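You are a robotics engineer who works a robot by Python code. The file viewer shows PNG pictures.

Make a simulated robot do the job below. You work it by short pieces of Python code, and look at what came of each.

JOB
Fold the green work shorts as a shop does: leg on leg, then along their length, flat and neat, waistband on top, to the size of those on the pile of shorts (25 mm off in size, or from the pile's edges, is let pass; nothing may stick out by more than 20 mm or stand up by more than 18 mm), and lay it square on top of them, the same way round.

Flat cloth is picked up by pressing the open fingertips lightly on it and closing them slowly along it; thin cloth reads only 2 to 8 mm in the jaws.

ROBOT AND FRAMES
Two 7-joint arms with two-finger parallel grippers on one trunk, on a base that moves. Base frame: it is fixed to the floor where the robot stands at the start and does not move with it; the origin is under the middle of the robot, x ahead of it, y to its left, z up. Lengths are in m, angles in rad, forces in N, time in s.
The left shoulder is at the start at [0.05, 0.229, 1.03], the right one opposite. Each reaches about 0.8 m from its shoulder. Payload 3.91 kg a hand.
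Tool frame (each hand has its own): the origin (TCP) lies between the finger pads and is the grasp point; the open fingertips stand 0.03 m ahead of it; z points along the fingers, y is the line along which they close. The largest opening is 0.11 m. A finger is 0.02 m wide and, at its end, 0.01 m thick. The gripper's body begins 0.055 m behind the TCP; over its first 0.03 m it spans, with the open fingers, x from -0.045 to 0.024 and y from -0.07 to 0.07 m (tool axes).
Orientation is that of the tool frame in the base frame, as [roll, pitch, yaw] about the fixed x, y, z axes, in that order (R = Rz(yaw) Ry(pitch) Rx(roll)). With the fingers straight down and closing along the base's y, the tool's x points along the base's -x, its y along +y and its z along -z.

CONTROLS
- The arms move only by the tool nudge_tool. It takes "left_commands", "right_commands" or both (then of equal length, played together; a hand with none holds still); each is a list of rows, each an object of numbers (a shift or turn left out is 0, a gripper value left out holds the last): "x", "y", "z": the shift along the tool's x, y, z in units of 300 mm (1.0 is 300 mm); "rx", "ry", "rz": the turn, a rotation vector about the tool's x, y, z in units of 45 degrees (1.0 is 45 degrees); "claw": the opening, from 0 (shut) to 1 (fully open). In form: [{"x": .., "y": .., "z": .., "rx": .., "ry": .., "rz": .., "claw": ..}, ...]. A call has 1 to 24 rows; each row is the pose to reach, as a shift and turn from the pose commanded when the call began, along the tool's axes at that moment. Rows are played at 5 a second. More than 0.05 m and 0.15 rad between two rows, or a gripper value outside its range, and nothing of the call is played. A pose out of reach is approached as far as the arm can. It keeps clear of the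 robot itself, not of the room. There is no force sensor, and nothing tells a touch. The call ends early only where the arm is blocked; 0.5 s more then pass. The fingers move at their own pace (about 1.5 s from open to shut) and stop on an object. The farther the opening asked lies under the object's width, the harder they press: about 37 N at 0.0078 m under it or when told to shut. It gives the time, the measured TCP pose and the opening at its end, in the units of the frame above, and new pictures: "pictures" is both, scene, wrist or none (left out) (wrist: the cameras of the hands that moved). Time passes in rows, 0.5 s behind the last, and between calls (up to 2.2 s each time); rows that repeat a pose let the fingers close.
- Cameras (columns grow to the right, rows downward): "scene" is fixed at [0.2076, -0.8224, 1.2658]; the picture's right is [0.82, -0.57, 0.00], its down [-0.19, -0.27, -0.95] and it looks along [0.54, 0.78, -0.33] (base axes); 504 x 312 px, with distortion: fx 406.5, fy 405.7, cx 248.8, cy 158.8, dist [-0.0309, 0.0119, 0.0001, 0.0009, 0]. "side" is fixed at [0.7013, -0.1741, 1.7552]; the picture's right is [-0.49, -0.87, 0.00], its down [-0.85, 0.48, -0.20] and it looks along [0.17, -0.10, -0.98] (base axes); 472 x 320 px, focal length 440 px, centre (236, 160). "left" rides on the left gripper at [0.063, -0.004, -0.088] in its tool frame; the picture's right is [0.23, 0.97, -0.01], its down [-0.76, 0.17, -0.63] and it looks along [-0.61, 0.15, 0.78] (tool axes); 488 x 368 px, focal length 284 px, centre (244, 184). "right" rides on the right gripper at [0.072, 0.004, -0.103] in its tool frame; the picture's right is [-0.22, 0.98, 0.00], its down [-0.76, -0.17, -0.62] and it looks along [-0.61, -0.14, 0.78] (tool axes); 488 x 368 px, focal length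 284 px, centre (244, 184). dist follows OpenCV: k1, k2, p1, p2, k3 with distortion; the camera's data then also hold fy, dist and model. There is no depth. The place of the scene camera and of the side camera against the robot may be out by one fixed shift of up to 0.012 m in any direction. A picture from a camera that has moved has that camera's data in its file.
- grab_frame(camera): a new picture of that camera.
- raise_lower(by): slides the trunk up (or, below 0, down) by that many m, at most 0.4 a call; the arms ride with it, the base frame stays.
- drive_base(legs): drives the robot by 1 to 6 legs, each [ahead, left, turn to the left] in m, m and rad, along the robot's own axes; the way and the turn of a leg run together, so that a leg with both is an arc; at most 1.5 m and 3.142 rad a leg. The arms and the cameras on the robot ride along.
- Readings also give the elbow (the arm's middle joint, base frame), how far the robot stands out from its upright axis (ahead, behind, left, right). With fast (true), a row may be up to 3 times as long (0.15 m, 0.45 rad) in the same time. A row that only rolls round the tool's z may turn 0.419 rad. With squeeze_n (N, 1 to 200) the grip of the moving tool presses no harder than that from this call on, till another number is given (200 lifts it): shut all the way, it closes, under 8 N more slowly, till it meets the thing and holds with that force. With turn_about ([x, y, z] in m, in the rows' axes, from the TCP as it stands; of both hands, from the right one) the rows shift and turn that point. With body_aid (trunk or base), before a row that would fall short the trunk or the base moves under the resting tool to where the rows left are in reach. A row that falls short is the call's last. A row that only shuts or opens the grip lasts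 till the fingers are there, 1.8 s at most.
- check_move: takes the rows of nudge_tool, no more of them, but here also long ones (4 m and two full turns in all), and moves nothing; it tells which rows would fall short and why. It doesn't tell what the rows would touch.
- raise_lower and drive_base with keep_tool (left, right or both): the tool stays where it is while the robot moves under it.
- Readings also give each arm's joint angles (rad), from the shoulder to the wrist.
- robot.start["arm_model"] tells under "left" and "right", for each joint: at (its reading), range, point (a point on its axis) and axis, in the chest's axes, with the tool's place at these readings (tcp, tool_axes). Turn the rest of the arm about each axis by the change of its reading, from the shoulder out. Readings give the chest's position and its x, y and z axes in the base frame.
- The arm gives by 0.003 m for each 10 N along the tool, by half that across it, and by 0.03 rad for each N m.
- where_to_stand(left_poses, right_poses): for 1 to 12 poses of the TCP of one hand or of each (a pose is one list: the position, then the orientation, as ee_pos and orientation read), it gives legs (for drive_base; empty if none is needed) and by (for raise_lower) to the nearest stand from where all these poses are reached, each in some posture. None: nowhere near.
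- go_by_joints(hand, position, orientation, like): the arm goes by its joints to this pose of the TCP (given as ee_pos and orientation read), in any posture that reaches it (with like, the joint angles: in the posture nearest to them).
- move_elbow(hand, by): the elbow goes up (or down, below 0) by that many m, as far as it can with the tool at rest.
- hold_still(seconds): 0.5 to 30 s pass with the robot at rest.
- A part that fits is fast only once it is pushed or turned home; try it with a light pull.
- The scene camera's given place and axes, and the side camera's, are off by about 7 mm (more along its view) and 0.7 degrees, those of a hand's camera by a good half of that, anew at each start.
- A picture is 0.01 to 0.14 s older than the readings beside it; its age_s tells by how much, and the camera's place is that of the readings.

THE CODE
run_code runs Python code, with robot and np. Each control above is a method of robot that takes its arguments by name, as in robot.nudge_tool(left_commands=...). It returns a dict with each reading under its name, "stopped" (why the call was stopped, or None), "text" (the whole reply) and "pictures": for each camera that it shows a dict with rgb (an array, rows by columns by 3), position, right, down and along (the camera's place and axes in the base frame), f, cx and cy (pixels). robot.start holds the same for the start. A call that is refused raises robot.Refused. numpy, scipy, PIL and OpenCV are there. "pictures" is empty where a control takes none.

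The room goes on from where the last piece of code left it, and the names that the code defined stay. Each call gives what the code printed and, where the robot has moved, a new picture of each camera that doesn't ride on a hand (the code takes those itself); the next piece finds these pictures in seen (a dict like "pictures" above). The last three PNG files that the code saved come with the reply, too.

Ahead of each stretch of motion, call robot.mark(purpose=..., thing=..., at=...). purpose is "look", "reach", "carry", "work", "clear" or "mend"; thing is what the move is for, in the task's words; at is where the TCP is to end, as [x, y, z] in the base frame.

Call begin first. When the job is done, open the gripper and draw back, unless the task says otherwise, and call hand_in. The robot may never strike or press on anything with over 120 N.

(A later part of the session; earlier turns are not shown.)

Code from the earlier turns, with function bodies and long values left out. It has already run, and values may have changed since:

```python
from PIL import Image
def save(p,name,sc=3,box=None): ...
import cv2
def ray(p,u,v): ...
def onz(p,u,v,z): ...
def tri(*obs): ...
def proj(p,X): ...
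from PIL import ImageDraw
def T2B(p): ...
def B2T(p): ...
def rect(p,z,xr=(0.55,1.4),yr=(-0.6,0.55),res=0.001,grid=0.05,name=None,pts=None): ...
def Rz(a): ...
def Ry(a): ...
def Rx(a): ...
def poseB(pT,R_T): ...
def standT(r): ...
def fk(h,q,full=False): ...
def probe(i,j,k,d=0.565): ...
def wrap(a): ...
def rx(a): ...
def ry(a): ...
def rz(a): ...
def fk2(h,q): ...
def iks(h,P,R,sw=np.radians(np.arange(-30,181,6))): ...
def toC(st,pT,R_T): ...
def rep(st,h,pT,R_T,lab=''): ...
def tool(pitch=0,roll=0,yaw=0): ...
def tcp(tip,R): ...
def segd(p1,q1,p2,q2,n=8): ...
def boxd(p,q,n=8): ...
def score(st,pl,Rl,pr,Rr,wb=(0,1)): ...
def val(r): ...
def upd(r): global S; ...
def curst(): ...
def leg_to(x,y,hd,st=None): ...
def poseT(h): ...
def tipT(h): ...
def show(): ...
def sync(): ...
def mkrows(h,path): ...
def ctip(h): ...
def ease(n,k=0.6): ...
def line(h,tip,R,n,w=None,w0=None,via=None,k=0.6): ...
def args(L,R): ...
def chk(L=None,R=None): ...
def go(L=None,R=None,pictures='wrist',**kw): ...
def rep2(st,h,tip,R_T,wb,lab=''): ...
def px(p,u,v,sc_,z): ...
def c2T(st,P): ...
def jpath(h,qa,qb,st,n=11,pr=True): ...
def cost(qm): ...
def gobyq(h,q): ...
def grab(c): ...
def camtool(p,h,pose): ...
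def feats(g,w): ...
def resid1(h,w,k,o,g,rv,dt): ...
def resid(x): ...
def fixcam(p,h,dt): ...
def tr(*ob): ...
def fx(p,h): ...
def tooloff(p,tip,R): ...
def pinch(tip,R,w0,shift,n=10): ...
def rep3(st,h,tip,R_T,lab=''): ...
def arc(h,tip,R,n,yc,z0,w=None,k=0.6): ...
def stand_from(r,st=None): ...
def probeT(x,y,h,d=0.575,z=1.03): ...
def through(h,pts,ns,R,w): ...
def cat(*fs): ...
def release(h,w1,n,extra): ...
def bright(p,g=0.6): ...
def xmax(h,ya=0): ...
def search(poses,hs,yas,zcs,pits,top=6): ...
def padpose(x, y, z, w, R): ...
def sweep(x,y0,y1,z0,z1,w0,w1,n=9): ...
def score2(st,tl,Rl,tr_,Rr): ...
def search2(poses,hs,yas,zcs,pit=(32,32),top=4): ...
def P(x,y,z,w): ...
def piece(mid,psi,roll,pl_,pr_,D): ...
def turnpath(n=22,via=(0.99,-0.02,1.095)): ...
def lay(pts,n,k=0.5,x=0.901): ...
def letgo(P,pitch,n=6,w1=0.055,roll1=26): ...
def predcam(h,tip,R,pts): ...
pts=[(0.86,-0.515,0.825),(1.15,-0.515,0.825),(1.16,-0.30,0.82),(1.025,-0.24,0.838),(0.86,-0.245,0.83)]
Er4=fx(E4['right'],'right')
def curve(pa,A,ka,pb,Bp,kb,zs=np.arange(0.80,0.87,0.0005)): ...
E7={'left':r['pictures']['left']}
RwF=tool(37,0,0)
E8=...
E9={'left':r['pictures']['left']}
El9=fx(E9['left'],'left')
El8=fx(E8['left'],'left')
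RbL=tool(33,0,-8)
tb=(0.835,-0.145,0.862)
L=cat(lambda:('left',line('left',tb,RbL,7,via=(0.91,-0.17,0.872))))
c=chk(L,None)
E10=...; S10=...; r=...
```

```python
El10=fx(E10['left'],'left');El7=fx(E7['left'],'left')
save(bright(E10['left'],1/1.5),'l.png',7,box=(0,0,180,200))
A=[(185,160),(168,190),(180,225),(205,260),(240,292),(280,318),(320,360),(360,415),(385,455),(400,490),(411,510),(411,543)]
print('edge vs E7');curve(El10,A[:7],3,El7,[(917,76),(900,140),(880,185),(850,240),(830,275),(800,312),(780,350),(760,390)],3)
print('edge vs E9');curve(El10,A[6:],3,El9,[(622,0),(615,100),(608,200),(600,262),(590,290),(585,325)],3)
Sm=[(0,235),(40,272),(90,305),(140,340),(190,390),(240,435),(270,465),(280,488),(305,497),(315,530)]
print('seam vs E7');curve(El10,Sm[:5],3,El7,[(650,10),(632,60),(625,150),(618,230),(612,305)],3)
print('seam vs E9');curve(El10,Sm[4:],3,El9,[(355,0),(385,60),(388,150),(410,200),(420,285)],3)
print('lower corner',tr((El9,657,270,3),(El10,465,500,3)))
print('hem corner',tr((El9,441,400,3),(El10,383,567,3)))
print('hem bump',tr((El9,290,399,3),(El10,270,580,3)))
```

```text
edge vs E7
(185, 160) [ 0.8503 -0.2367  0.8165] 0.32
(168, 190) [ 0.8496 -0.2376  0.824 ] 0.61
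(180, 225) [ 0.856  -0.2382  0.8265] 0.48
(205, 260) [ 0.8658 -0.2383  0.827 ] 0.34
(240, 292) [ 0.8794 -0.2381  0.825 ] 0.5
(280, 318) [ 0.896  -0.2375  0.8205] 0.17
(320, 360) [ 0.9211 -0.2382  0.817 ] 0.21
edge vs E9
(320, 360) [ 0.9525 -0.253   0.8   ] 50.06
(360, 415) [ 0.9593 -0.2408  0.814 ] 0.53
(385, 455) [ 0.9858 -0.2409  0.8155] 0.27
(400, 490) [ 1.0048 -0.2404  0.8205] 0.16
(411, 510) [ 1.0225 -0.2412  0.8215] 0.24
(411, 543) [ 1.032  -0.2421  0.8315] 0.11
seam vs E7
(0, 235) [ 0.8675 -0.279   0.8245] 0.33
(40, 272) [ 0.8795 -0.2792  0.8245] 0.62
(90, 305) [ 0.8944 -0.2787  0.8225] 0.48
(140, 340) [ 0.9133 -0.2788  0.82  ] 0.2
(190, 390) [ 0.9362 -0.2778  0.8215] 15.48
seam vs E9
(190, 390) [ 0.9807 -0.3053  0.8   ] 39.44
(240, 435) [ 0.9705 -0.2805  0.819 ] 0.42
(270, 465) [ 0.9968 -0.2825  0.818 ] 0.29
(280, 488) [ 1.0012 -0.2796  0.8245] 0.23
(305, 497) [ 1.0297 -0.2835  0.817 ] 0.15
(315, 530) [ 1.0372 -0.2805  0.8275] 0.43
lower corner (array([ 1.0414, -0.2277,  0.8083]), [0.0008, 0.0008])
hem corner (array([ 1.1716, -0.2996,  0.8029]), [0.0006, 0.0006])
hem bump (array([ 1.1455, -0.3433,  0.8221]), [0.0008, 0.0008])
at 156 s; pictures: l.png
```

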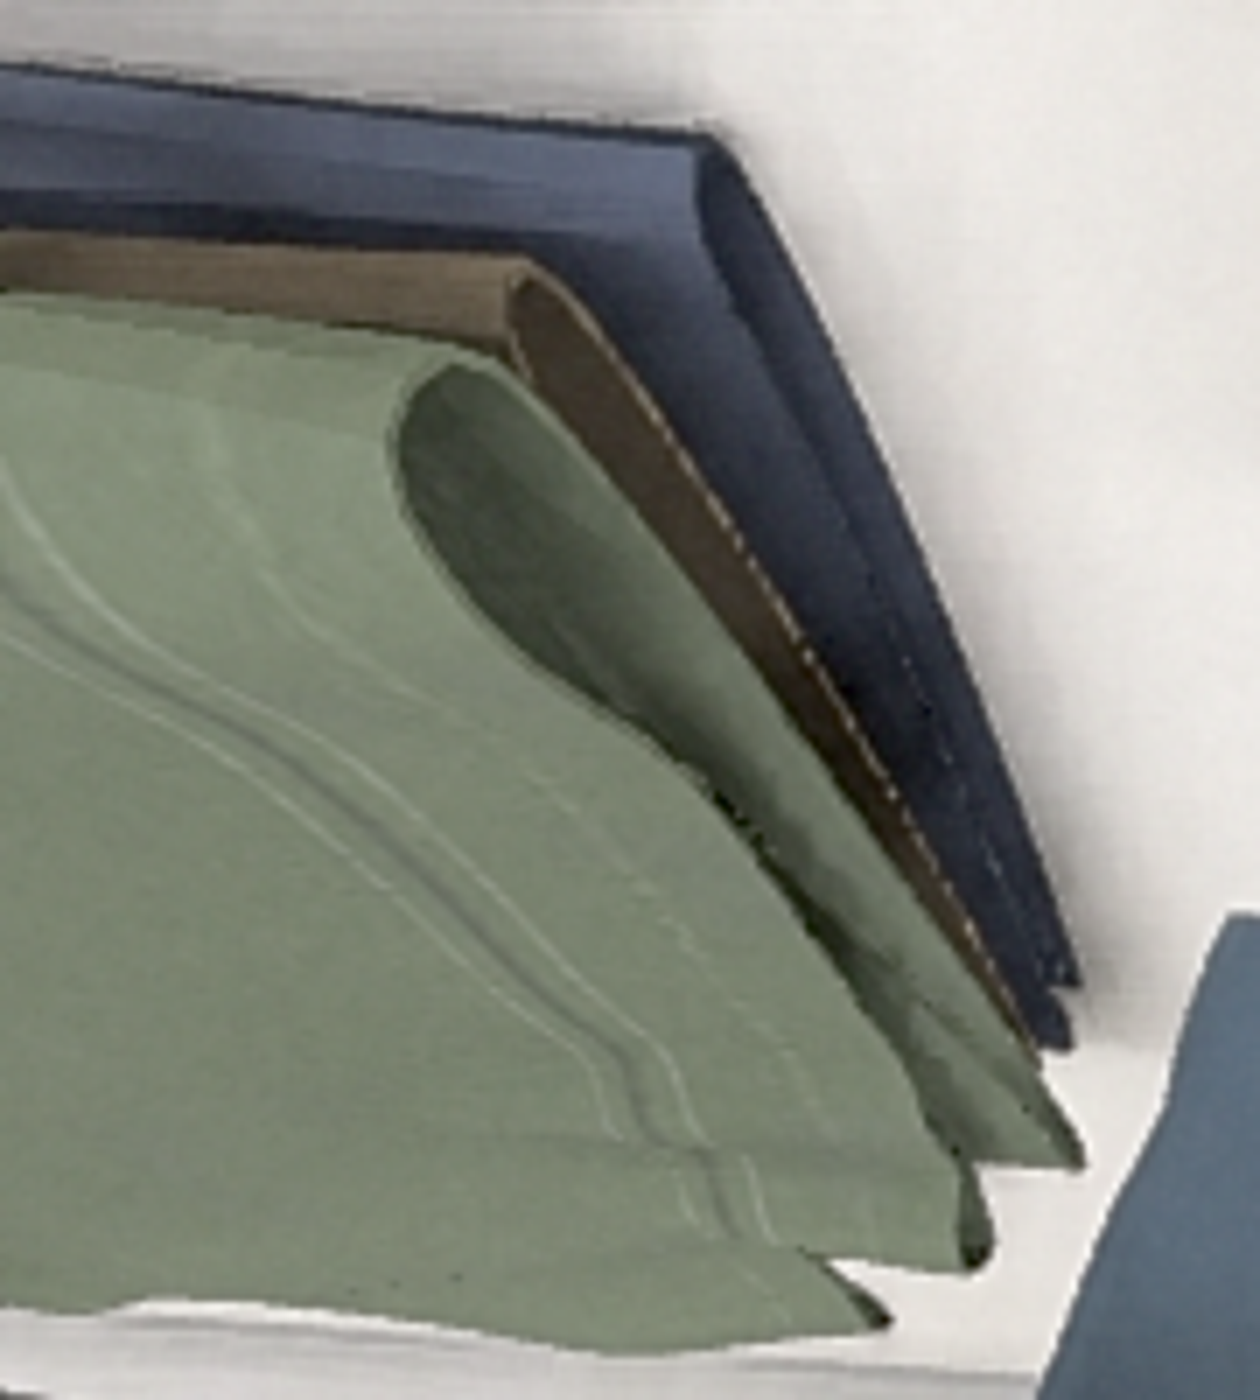

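```python
G=[grab('right') for _ in range(4)]
Gr=dict(G[0]);Gr['rgb']=np.mean([g['rgb'].astype(float) for g in G],0).round().astype(np.uint8)
save(bright(Gr,1/1.4),'r.png',6,box=(250,30,488,240))
Gr4=fx(Gr,'right')
# rectify on a vertical plane y=-0.51 : x across, z up
def vplane(p,y,xr=(0.83,1.19),zr=(0.77,0.87),res=0.00025):
    xs=np.arange(*xr,res);zs=np.arange(zr[1],zr[0],-res);Z,X=np.meshgrid(zs,xs,indexing='ij')
    uv=proj(p,T2B(np.stack([X,np.full_like(X,y),Z],-1))).astype(np.float32)
    img=cv2.remap(bright(p,1/1.4) if isinstance(bright(p,1/1.4),np.ndarray) else bright(p,1/1.4)['rgb'],uv[...,0],uv[...,1],cv2.INTER_CUBIC)
    im=Image.fromarray(img);d=ImageDraw.Draw(im,'RGBA')
    for z in np.arange(0.78,0.87,0.01):
        r_=(zr[1]-z)/res;d.line([(0,r_),(im.width,r_)],fill=(0,255,255,70));d.text((2,r_),'%.2f'%z,fill=(255,0,0))
    for x in np.arange(0.85,1.19,0.05):
        c_=(x-xr[0])/res;d.line([(c_,0),(c_,im.height)],fill=(0,255,255,70));d.text((c_,2),'%.2f'%x,fill=(255,0,0))
    return im
vplane(Gr4,-0.515).save('v.png')
```

```text
at 156 s; pictures: r.png, v.png
```

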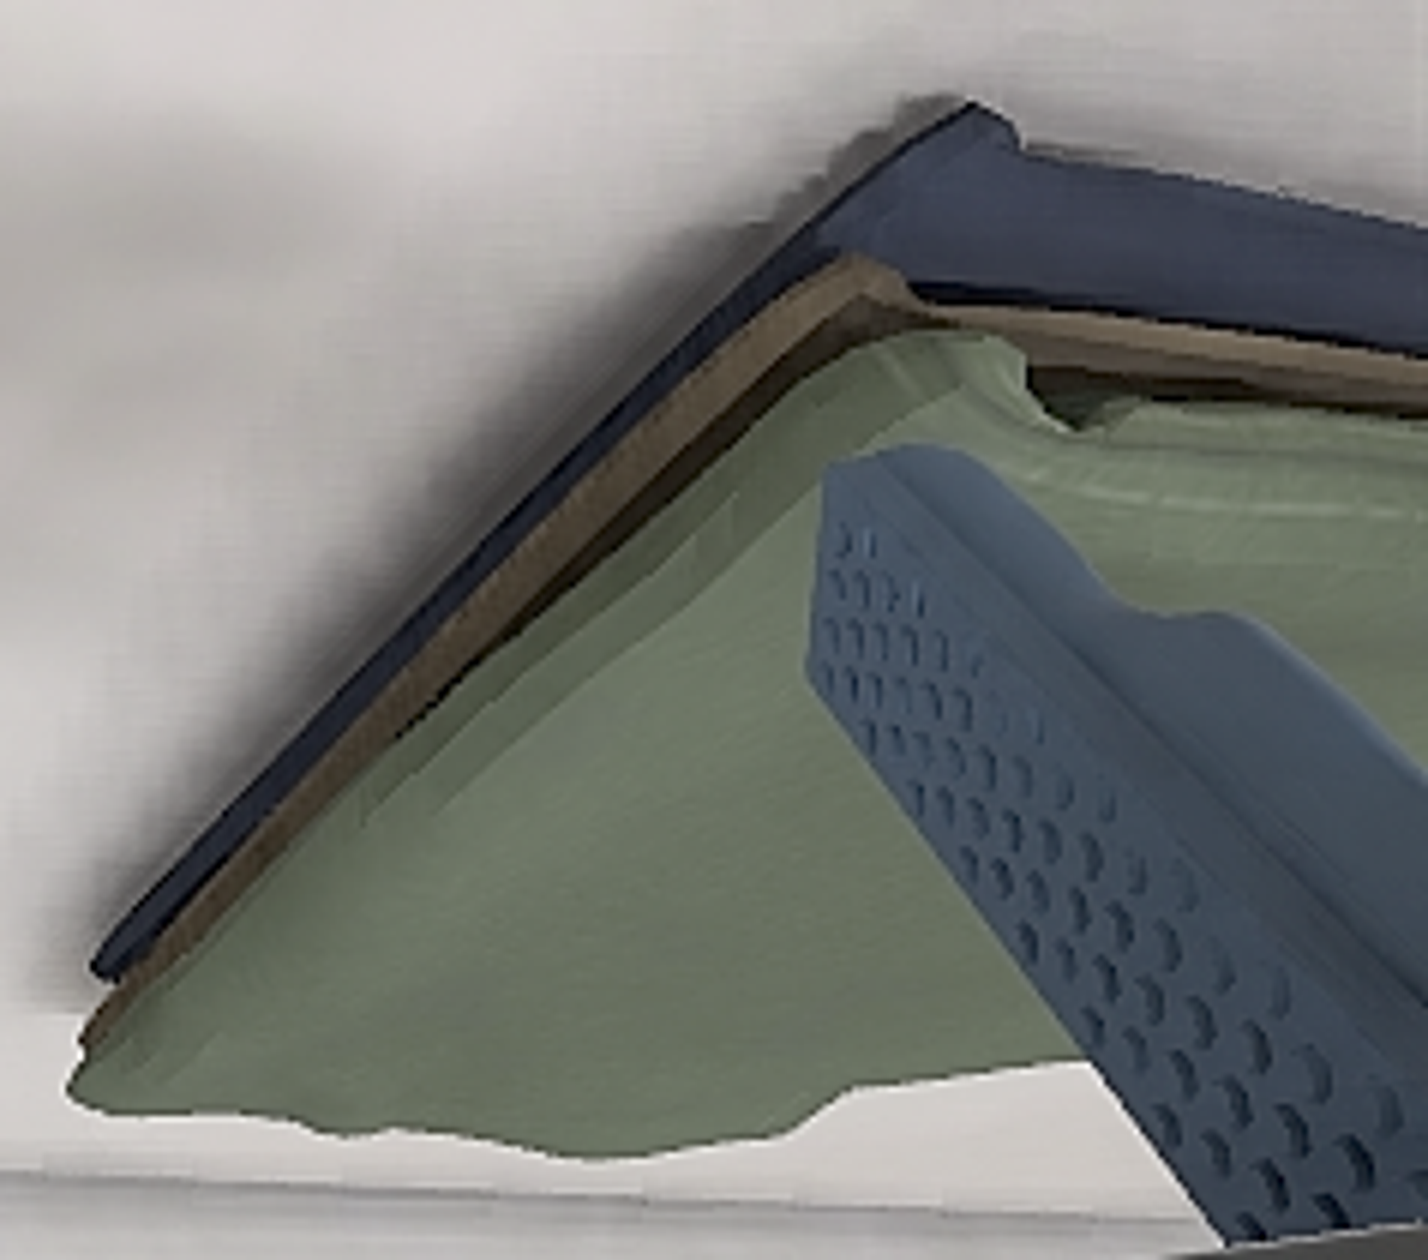

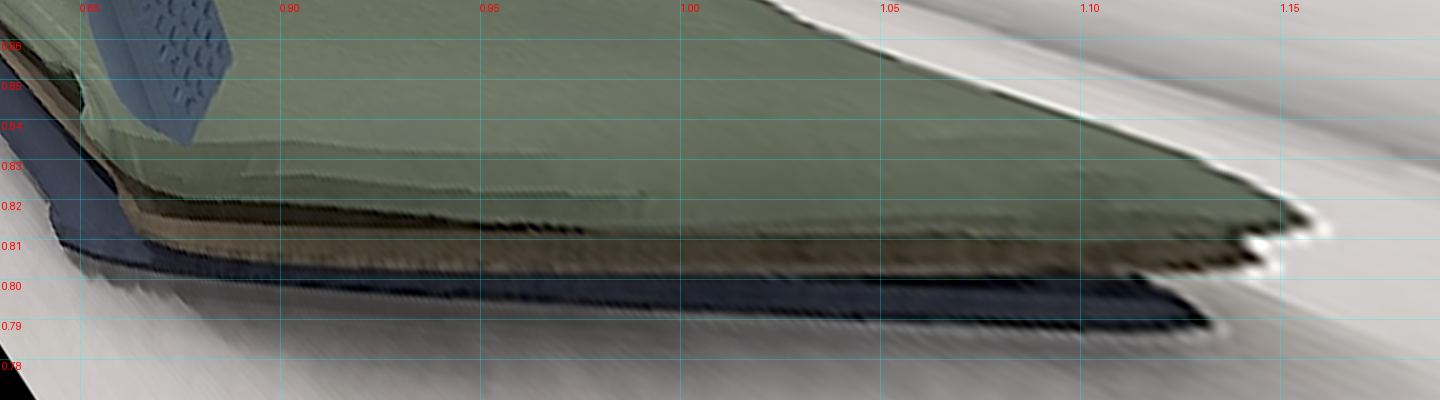

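```python
tl=(0.76,-0.17,0.97);Rl=tool(25,0,-15);trr=(0.80,-0.62,0.97);Rrr=tool(22,10,30)
L=cat(lambda:('left',line('left',tl,Rl,8,w=0.11,w0=0.004)))
Rr=cat(lambda:('right',line('right',trr,Rrr,8,w=0.11,w0=0.08)))
c=chk(L,Rr)
if 'every row is in reach' in c['text']:
    robot.mark(purpose='clear',thing='green work shorts',at=list(map(float,T2B(tcp(tl,Rl)))))
    r=go(L,Rr)
    E11={h:r['pictures'][h] for h in ('left','right')}
    save(bright(E11['left'],1.0/1.4),'l.png',3);save(bright(E11['right'],1.0/1.4),'r.png',3)
    S11=grab('side');_=rect(S11,0.815,name='rect.png',xr=(0.78,1.25),yr=(-0.55,-0.12),res=0.0005)
```

```text
every row is in reach
t 158.2 stopped None stand [ 0.338 -0.583 22.007  1.087]
left tip [ 0.76   -0.1703  0.97  ] roll,pitch,yaw [  0.   24.9 -14.8] w 0.1095 q [1.655, 0.929, -1.421, 1.763, 1.47, -1.384, 0.202] elb [ 0.3957 -0.0571  1.107 ]
right tip [ 0.7988 -0.6189  0.9703] roll,pitch,yaw [10.  22.2 29.8] w 0.1099 q [2.286, 0.99, -2.04, 2.299, -1.597, 1.293, -1.969] elb [ 0.6978 -0.9526  1.202 ]
left meas-cmd mm [-0.  -0.3 -0. ]
right meas-cmd mm [-1.2  1.1  0.3]
["left joints allow a turn about the tool's z of: [3.142, -2.793]", "right joints allow a turn about the tool's z of: [4.887, -1.047]"]
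at 158 s; pictures: scene, side, l.png, r.png, rect.png
```

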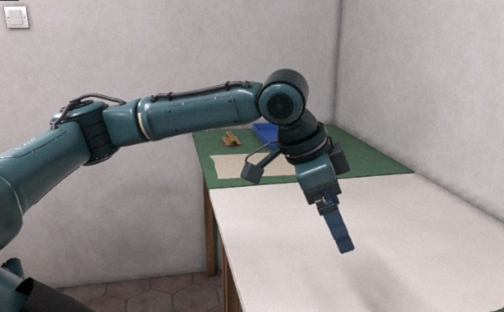

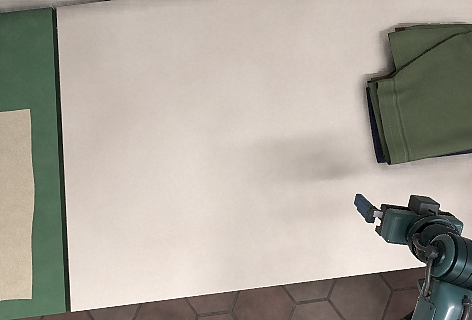

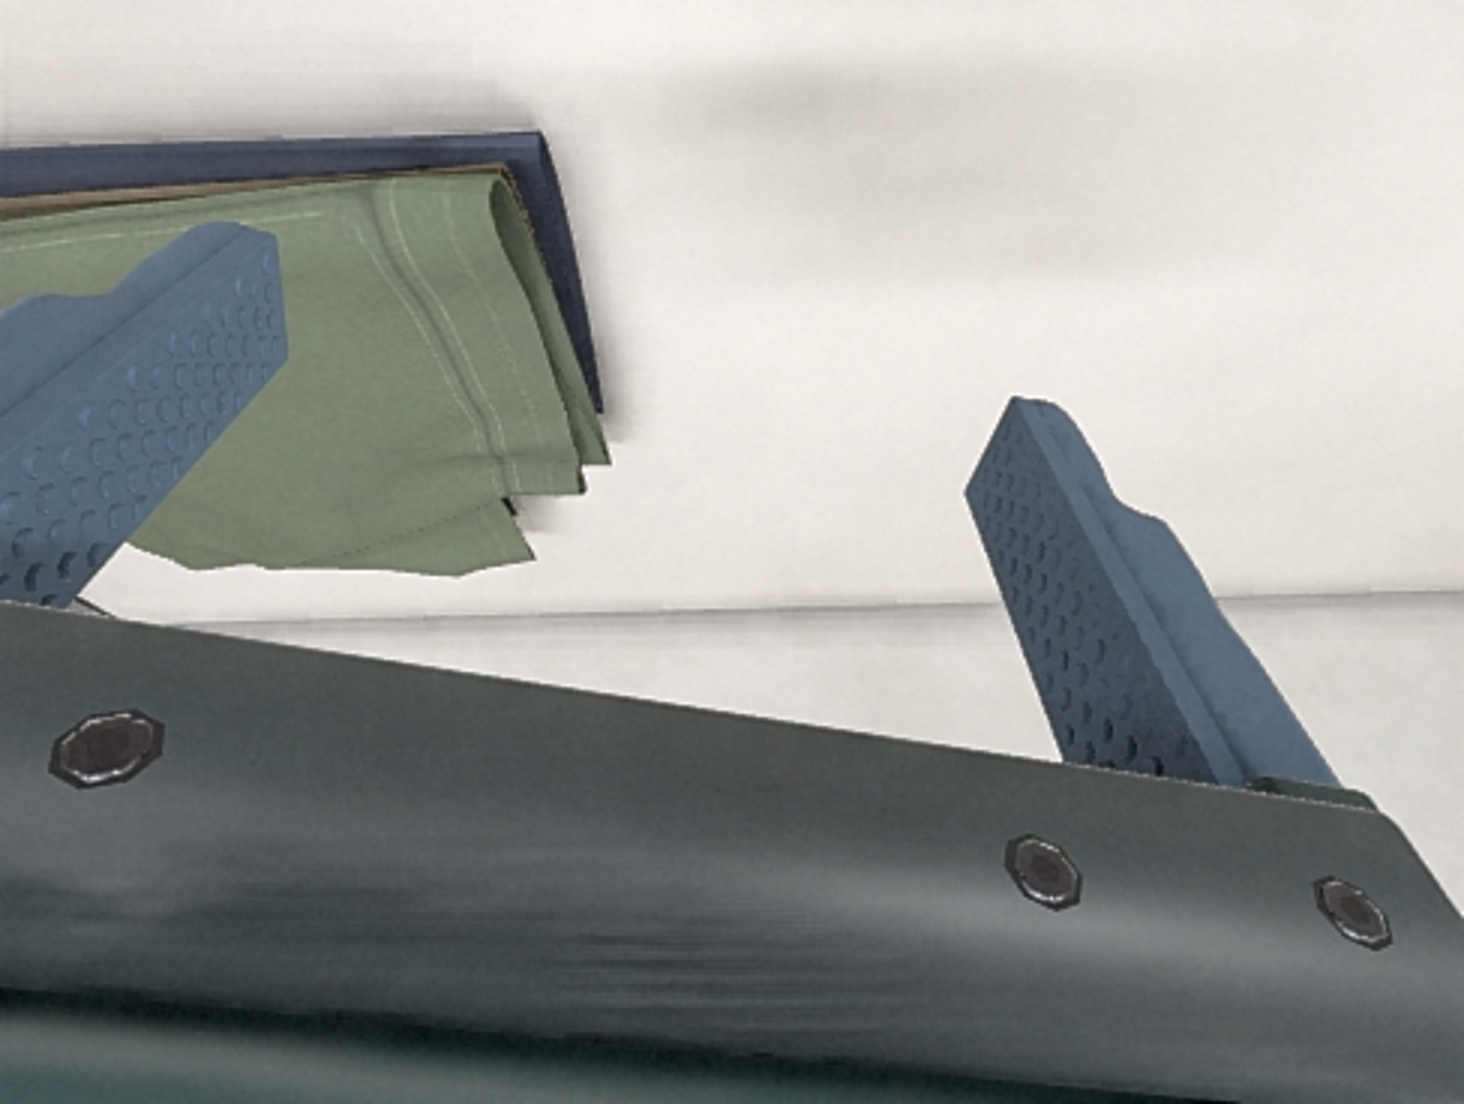

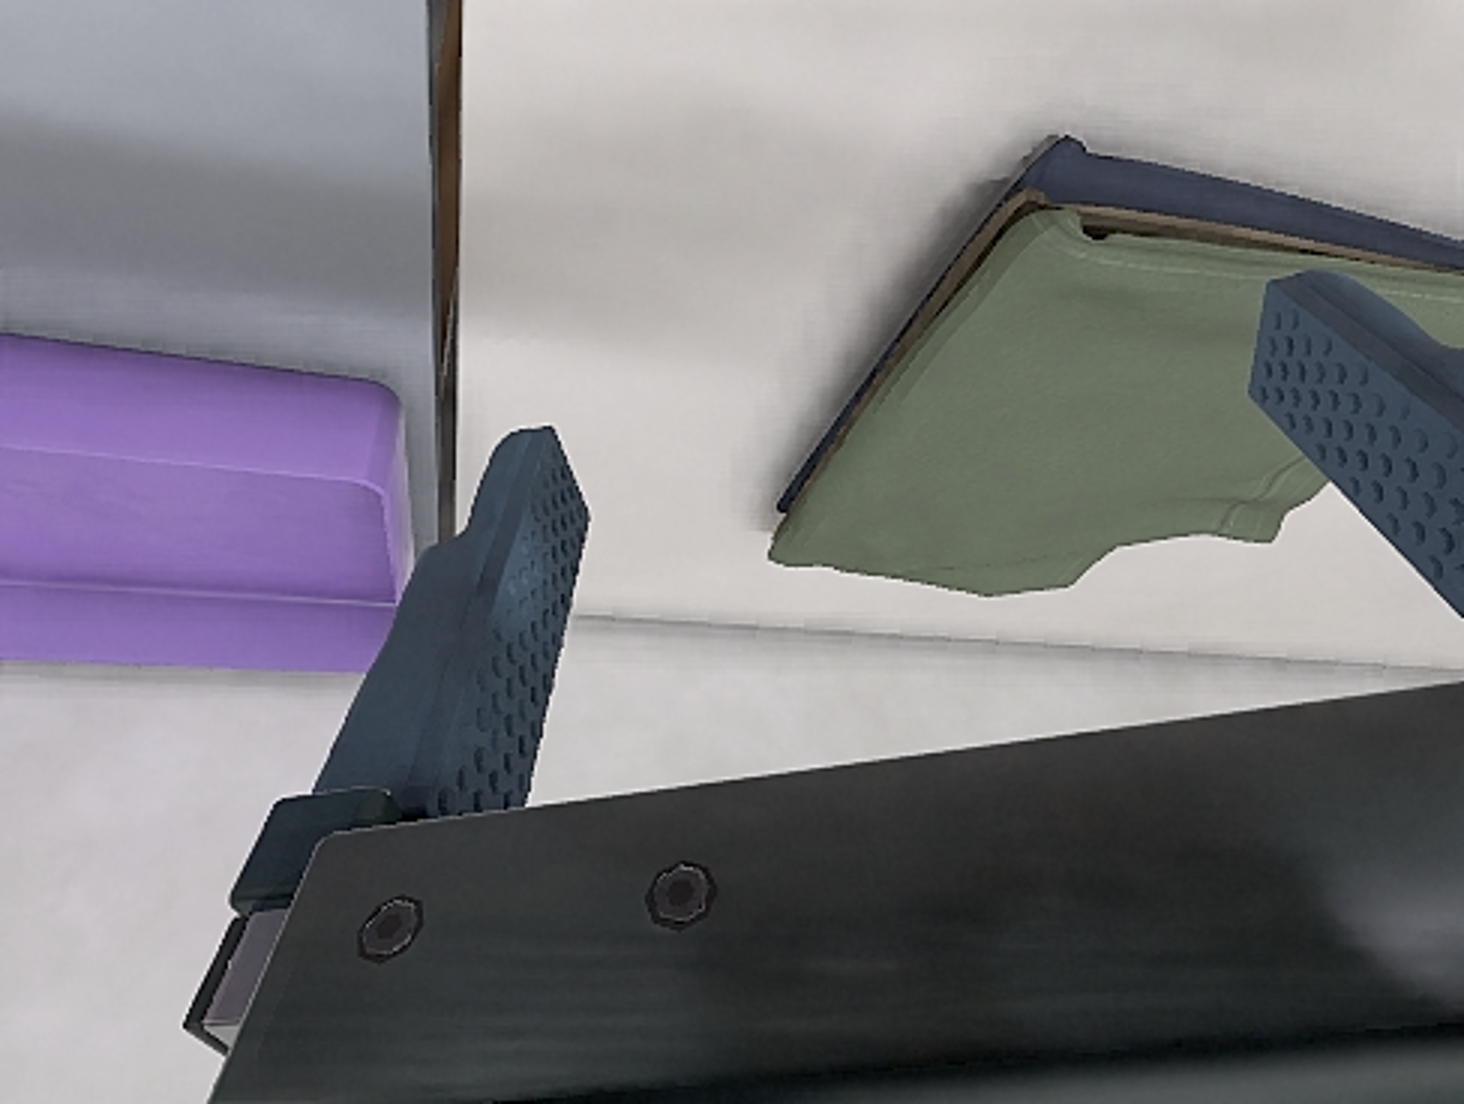

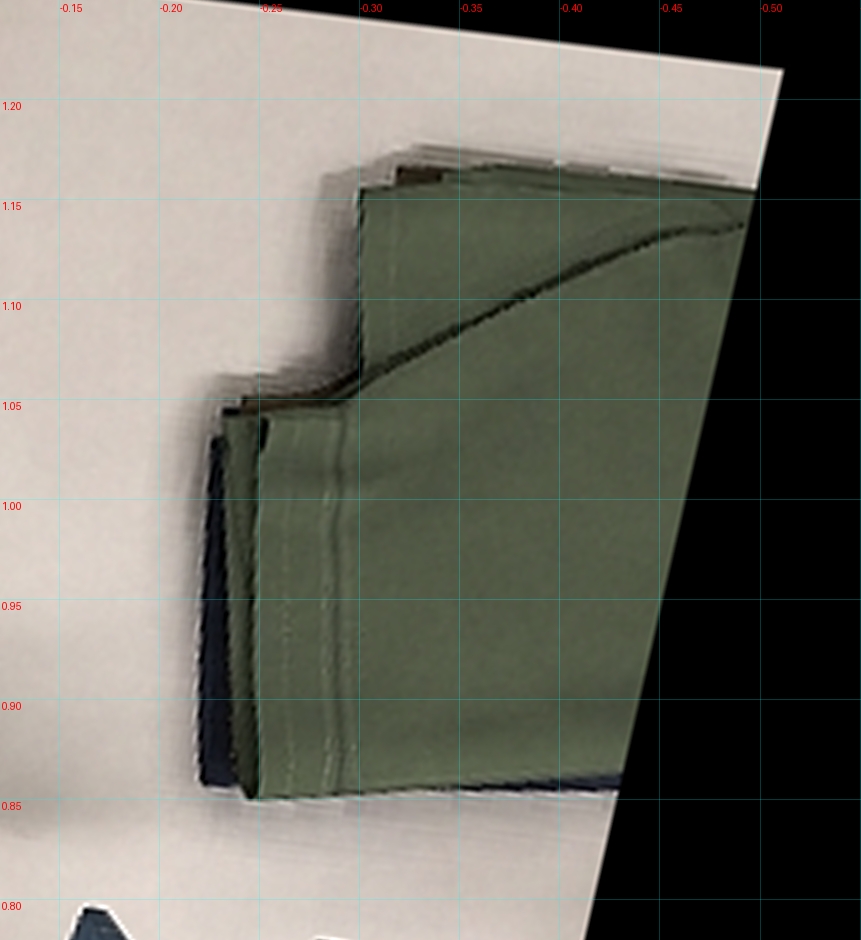

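```python
Er11=fx(E11['right'],'right');El11=fx(E11['left'],'left')
print('crease near end, notch',tr((Er4,1283,297,3),(Er11,1100,240,3)))
print('crease near corner',tr((Er4,1250,256,3),(Er11,1073,211,3)))
print('crease far corner',tr((Er4,785,635,3),(Er11,770,558,3)))
print('brown near crease corner',tr((Er4,1176,215,3),(Er11,1028,189,3)))
print('blue near crease corner',tr((Er4,1236,138,3),(Er11,1066,137,3)))
print('waist far corner top',tr((El10,411,543,3),(El11,580,493,3),(Er11,1272,542,3)))
print('waist far corner low',tr((El10,465,500,3),(El11,610,463,3)))
print('hem corner',tr((El10,383,567,3),(El11,536,559,3)))
print('side seam end',tr((El7,515,52,3),(El11,325,213,3)))
print('crotch',tr((El7,190,509,3),(El11,195,570,3)))
save(bright(E11['right'],1/1.4),'r.png',6,box=(245,30,488,215))
print(np.abs(S11['rgb'].astype(float)-S10['rgb'])[20:160,362:472].mean())
```

```text
crease near end, notch (array([ 0.8654, -0.4875,  0.8295]), [0.0006, 0.0006])
crease near corner (array([ 0.8598, -0.5012,  0.8249]), [0.0005, 0.0005])
crease far corner (array([ 1.1225, -0.525 ,  0.8279]), [0.0004, 0.0004])
brown near crease corner (array([ 0.8688, -0.5081,  0.8051]), [0.0003, 0.0003])
blue near crease corner (array([ 0.8556, -0.4976,  0.7909]), [0.0002, 0.0002])
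waist far corner top (array([ 1.0332, -0.2411,  0.8329]), [0.002, 0.0025, 0.0041])
waist far corner low (array([ 1.0354, -0.2259,  0.811 ]), [0.0004, 0.0004])
hem corner (array([ 1.1551, -0.2934,  0.808 ]), [0.0001, 0.0001])
side seam end (array([ 0.8612, -0.2983,  0.8167]), [0.0001, 0.0001])
crotch (array([ 0.9982, -0.3951,  0.8738]), [0.0166, 0.0166])
3.002402597402597
at 158 s; pictures: r.png
```

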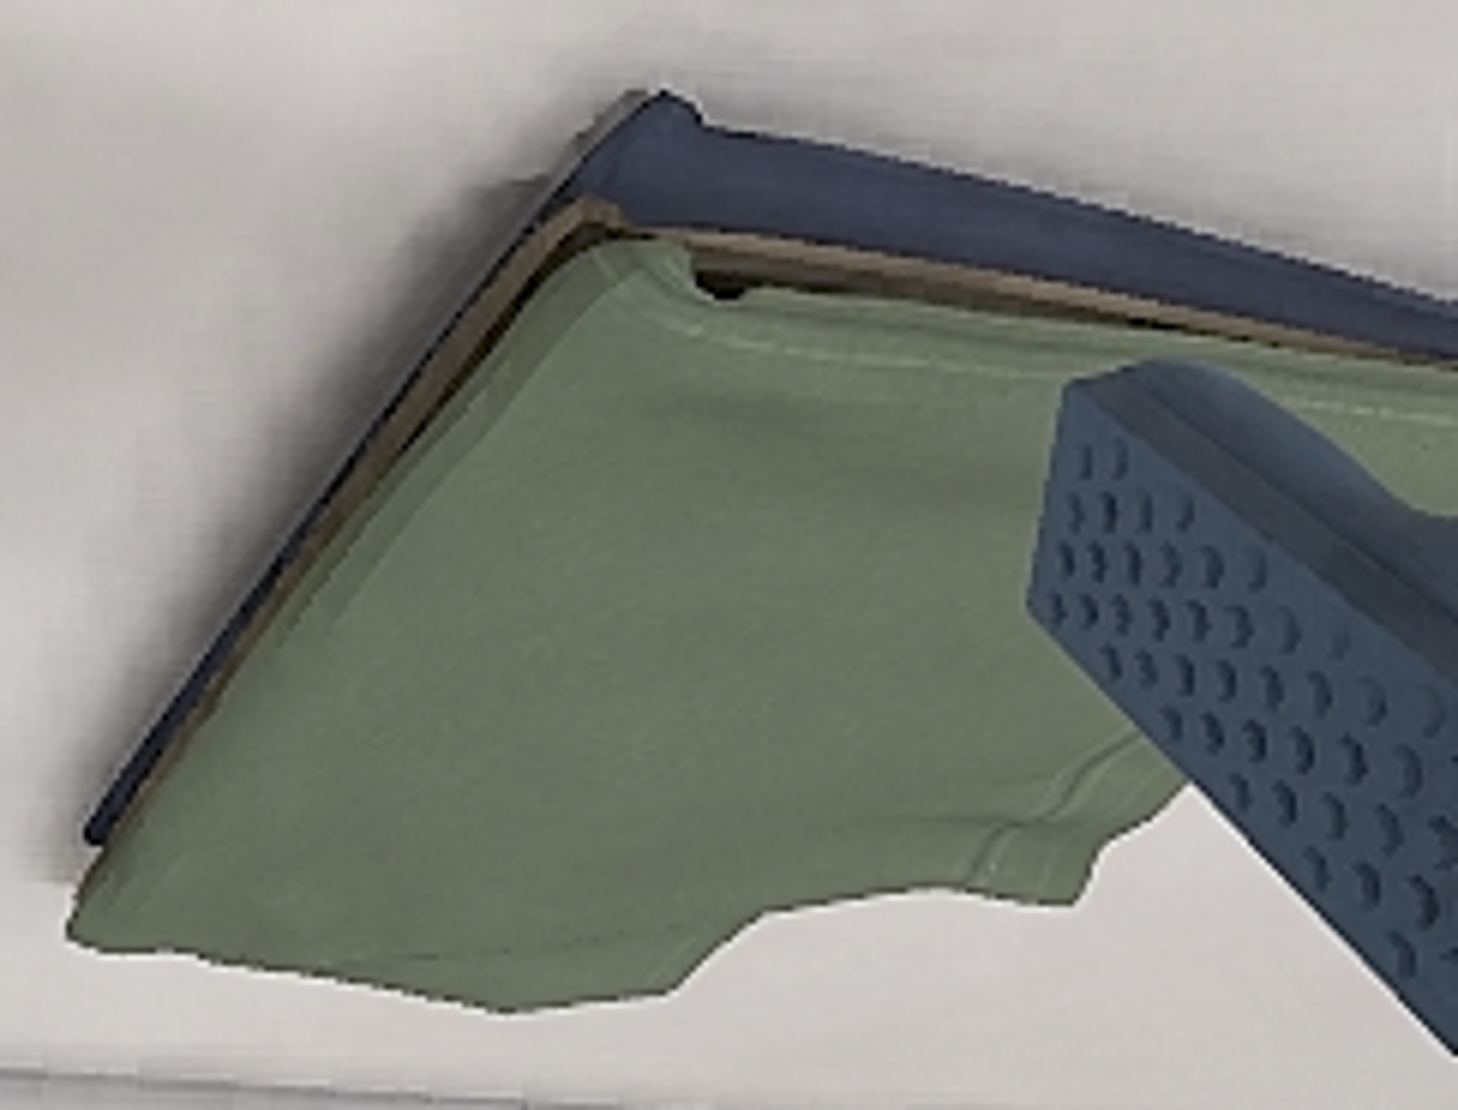

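Request:
hand_in()

```text
Handed in.
```

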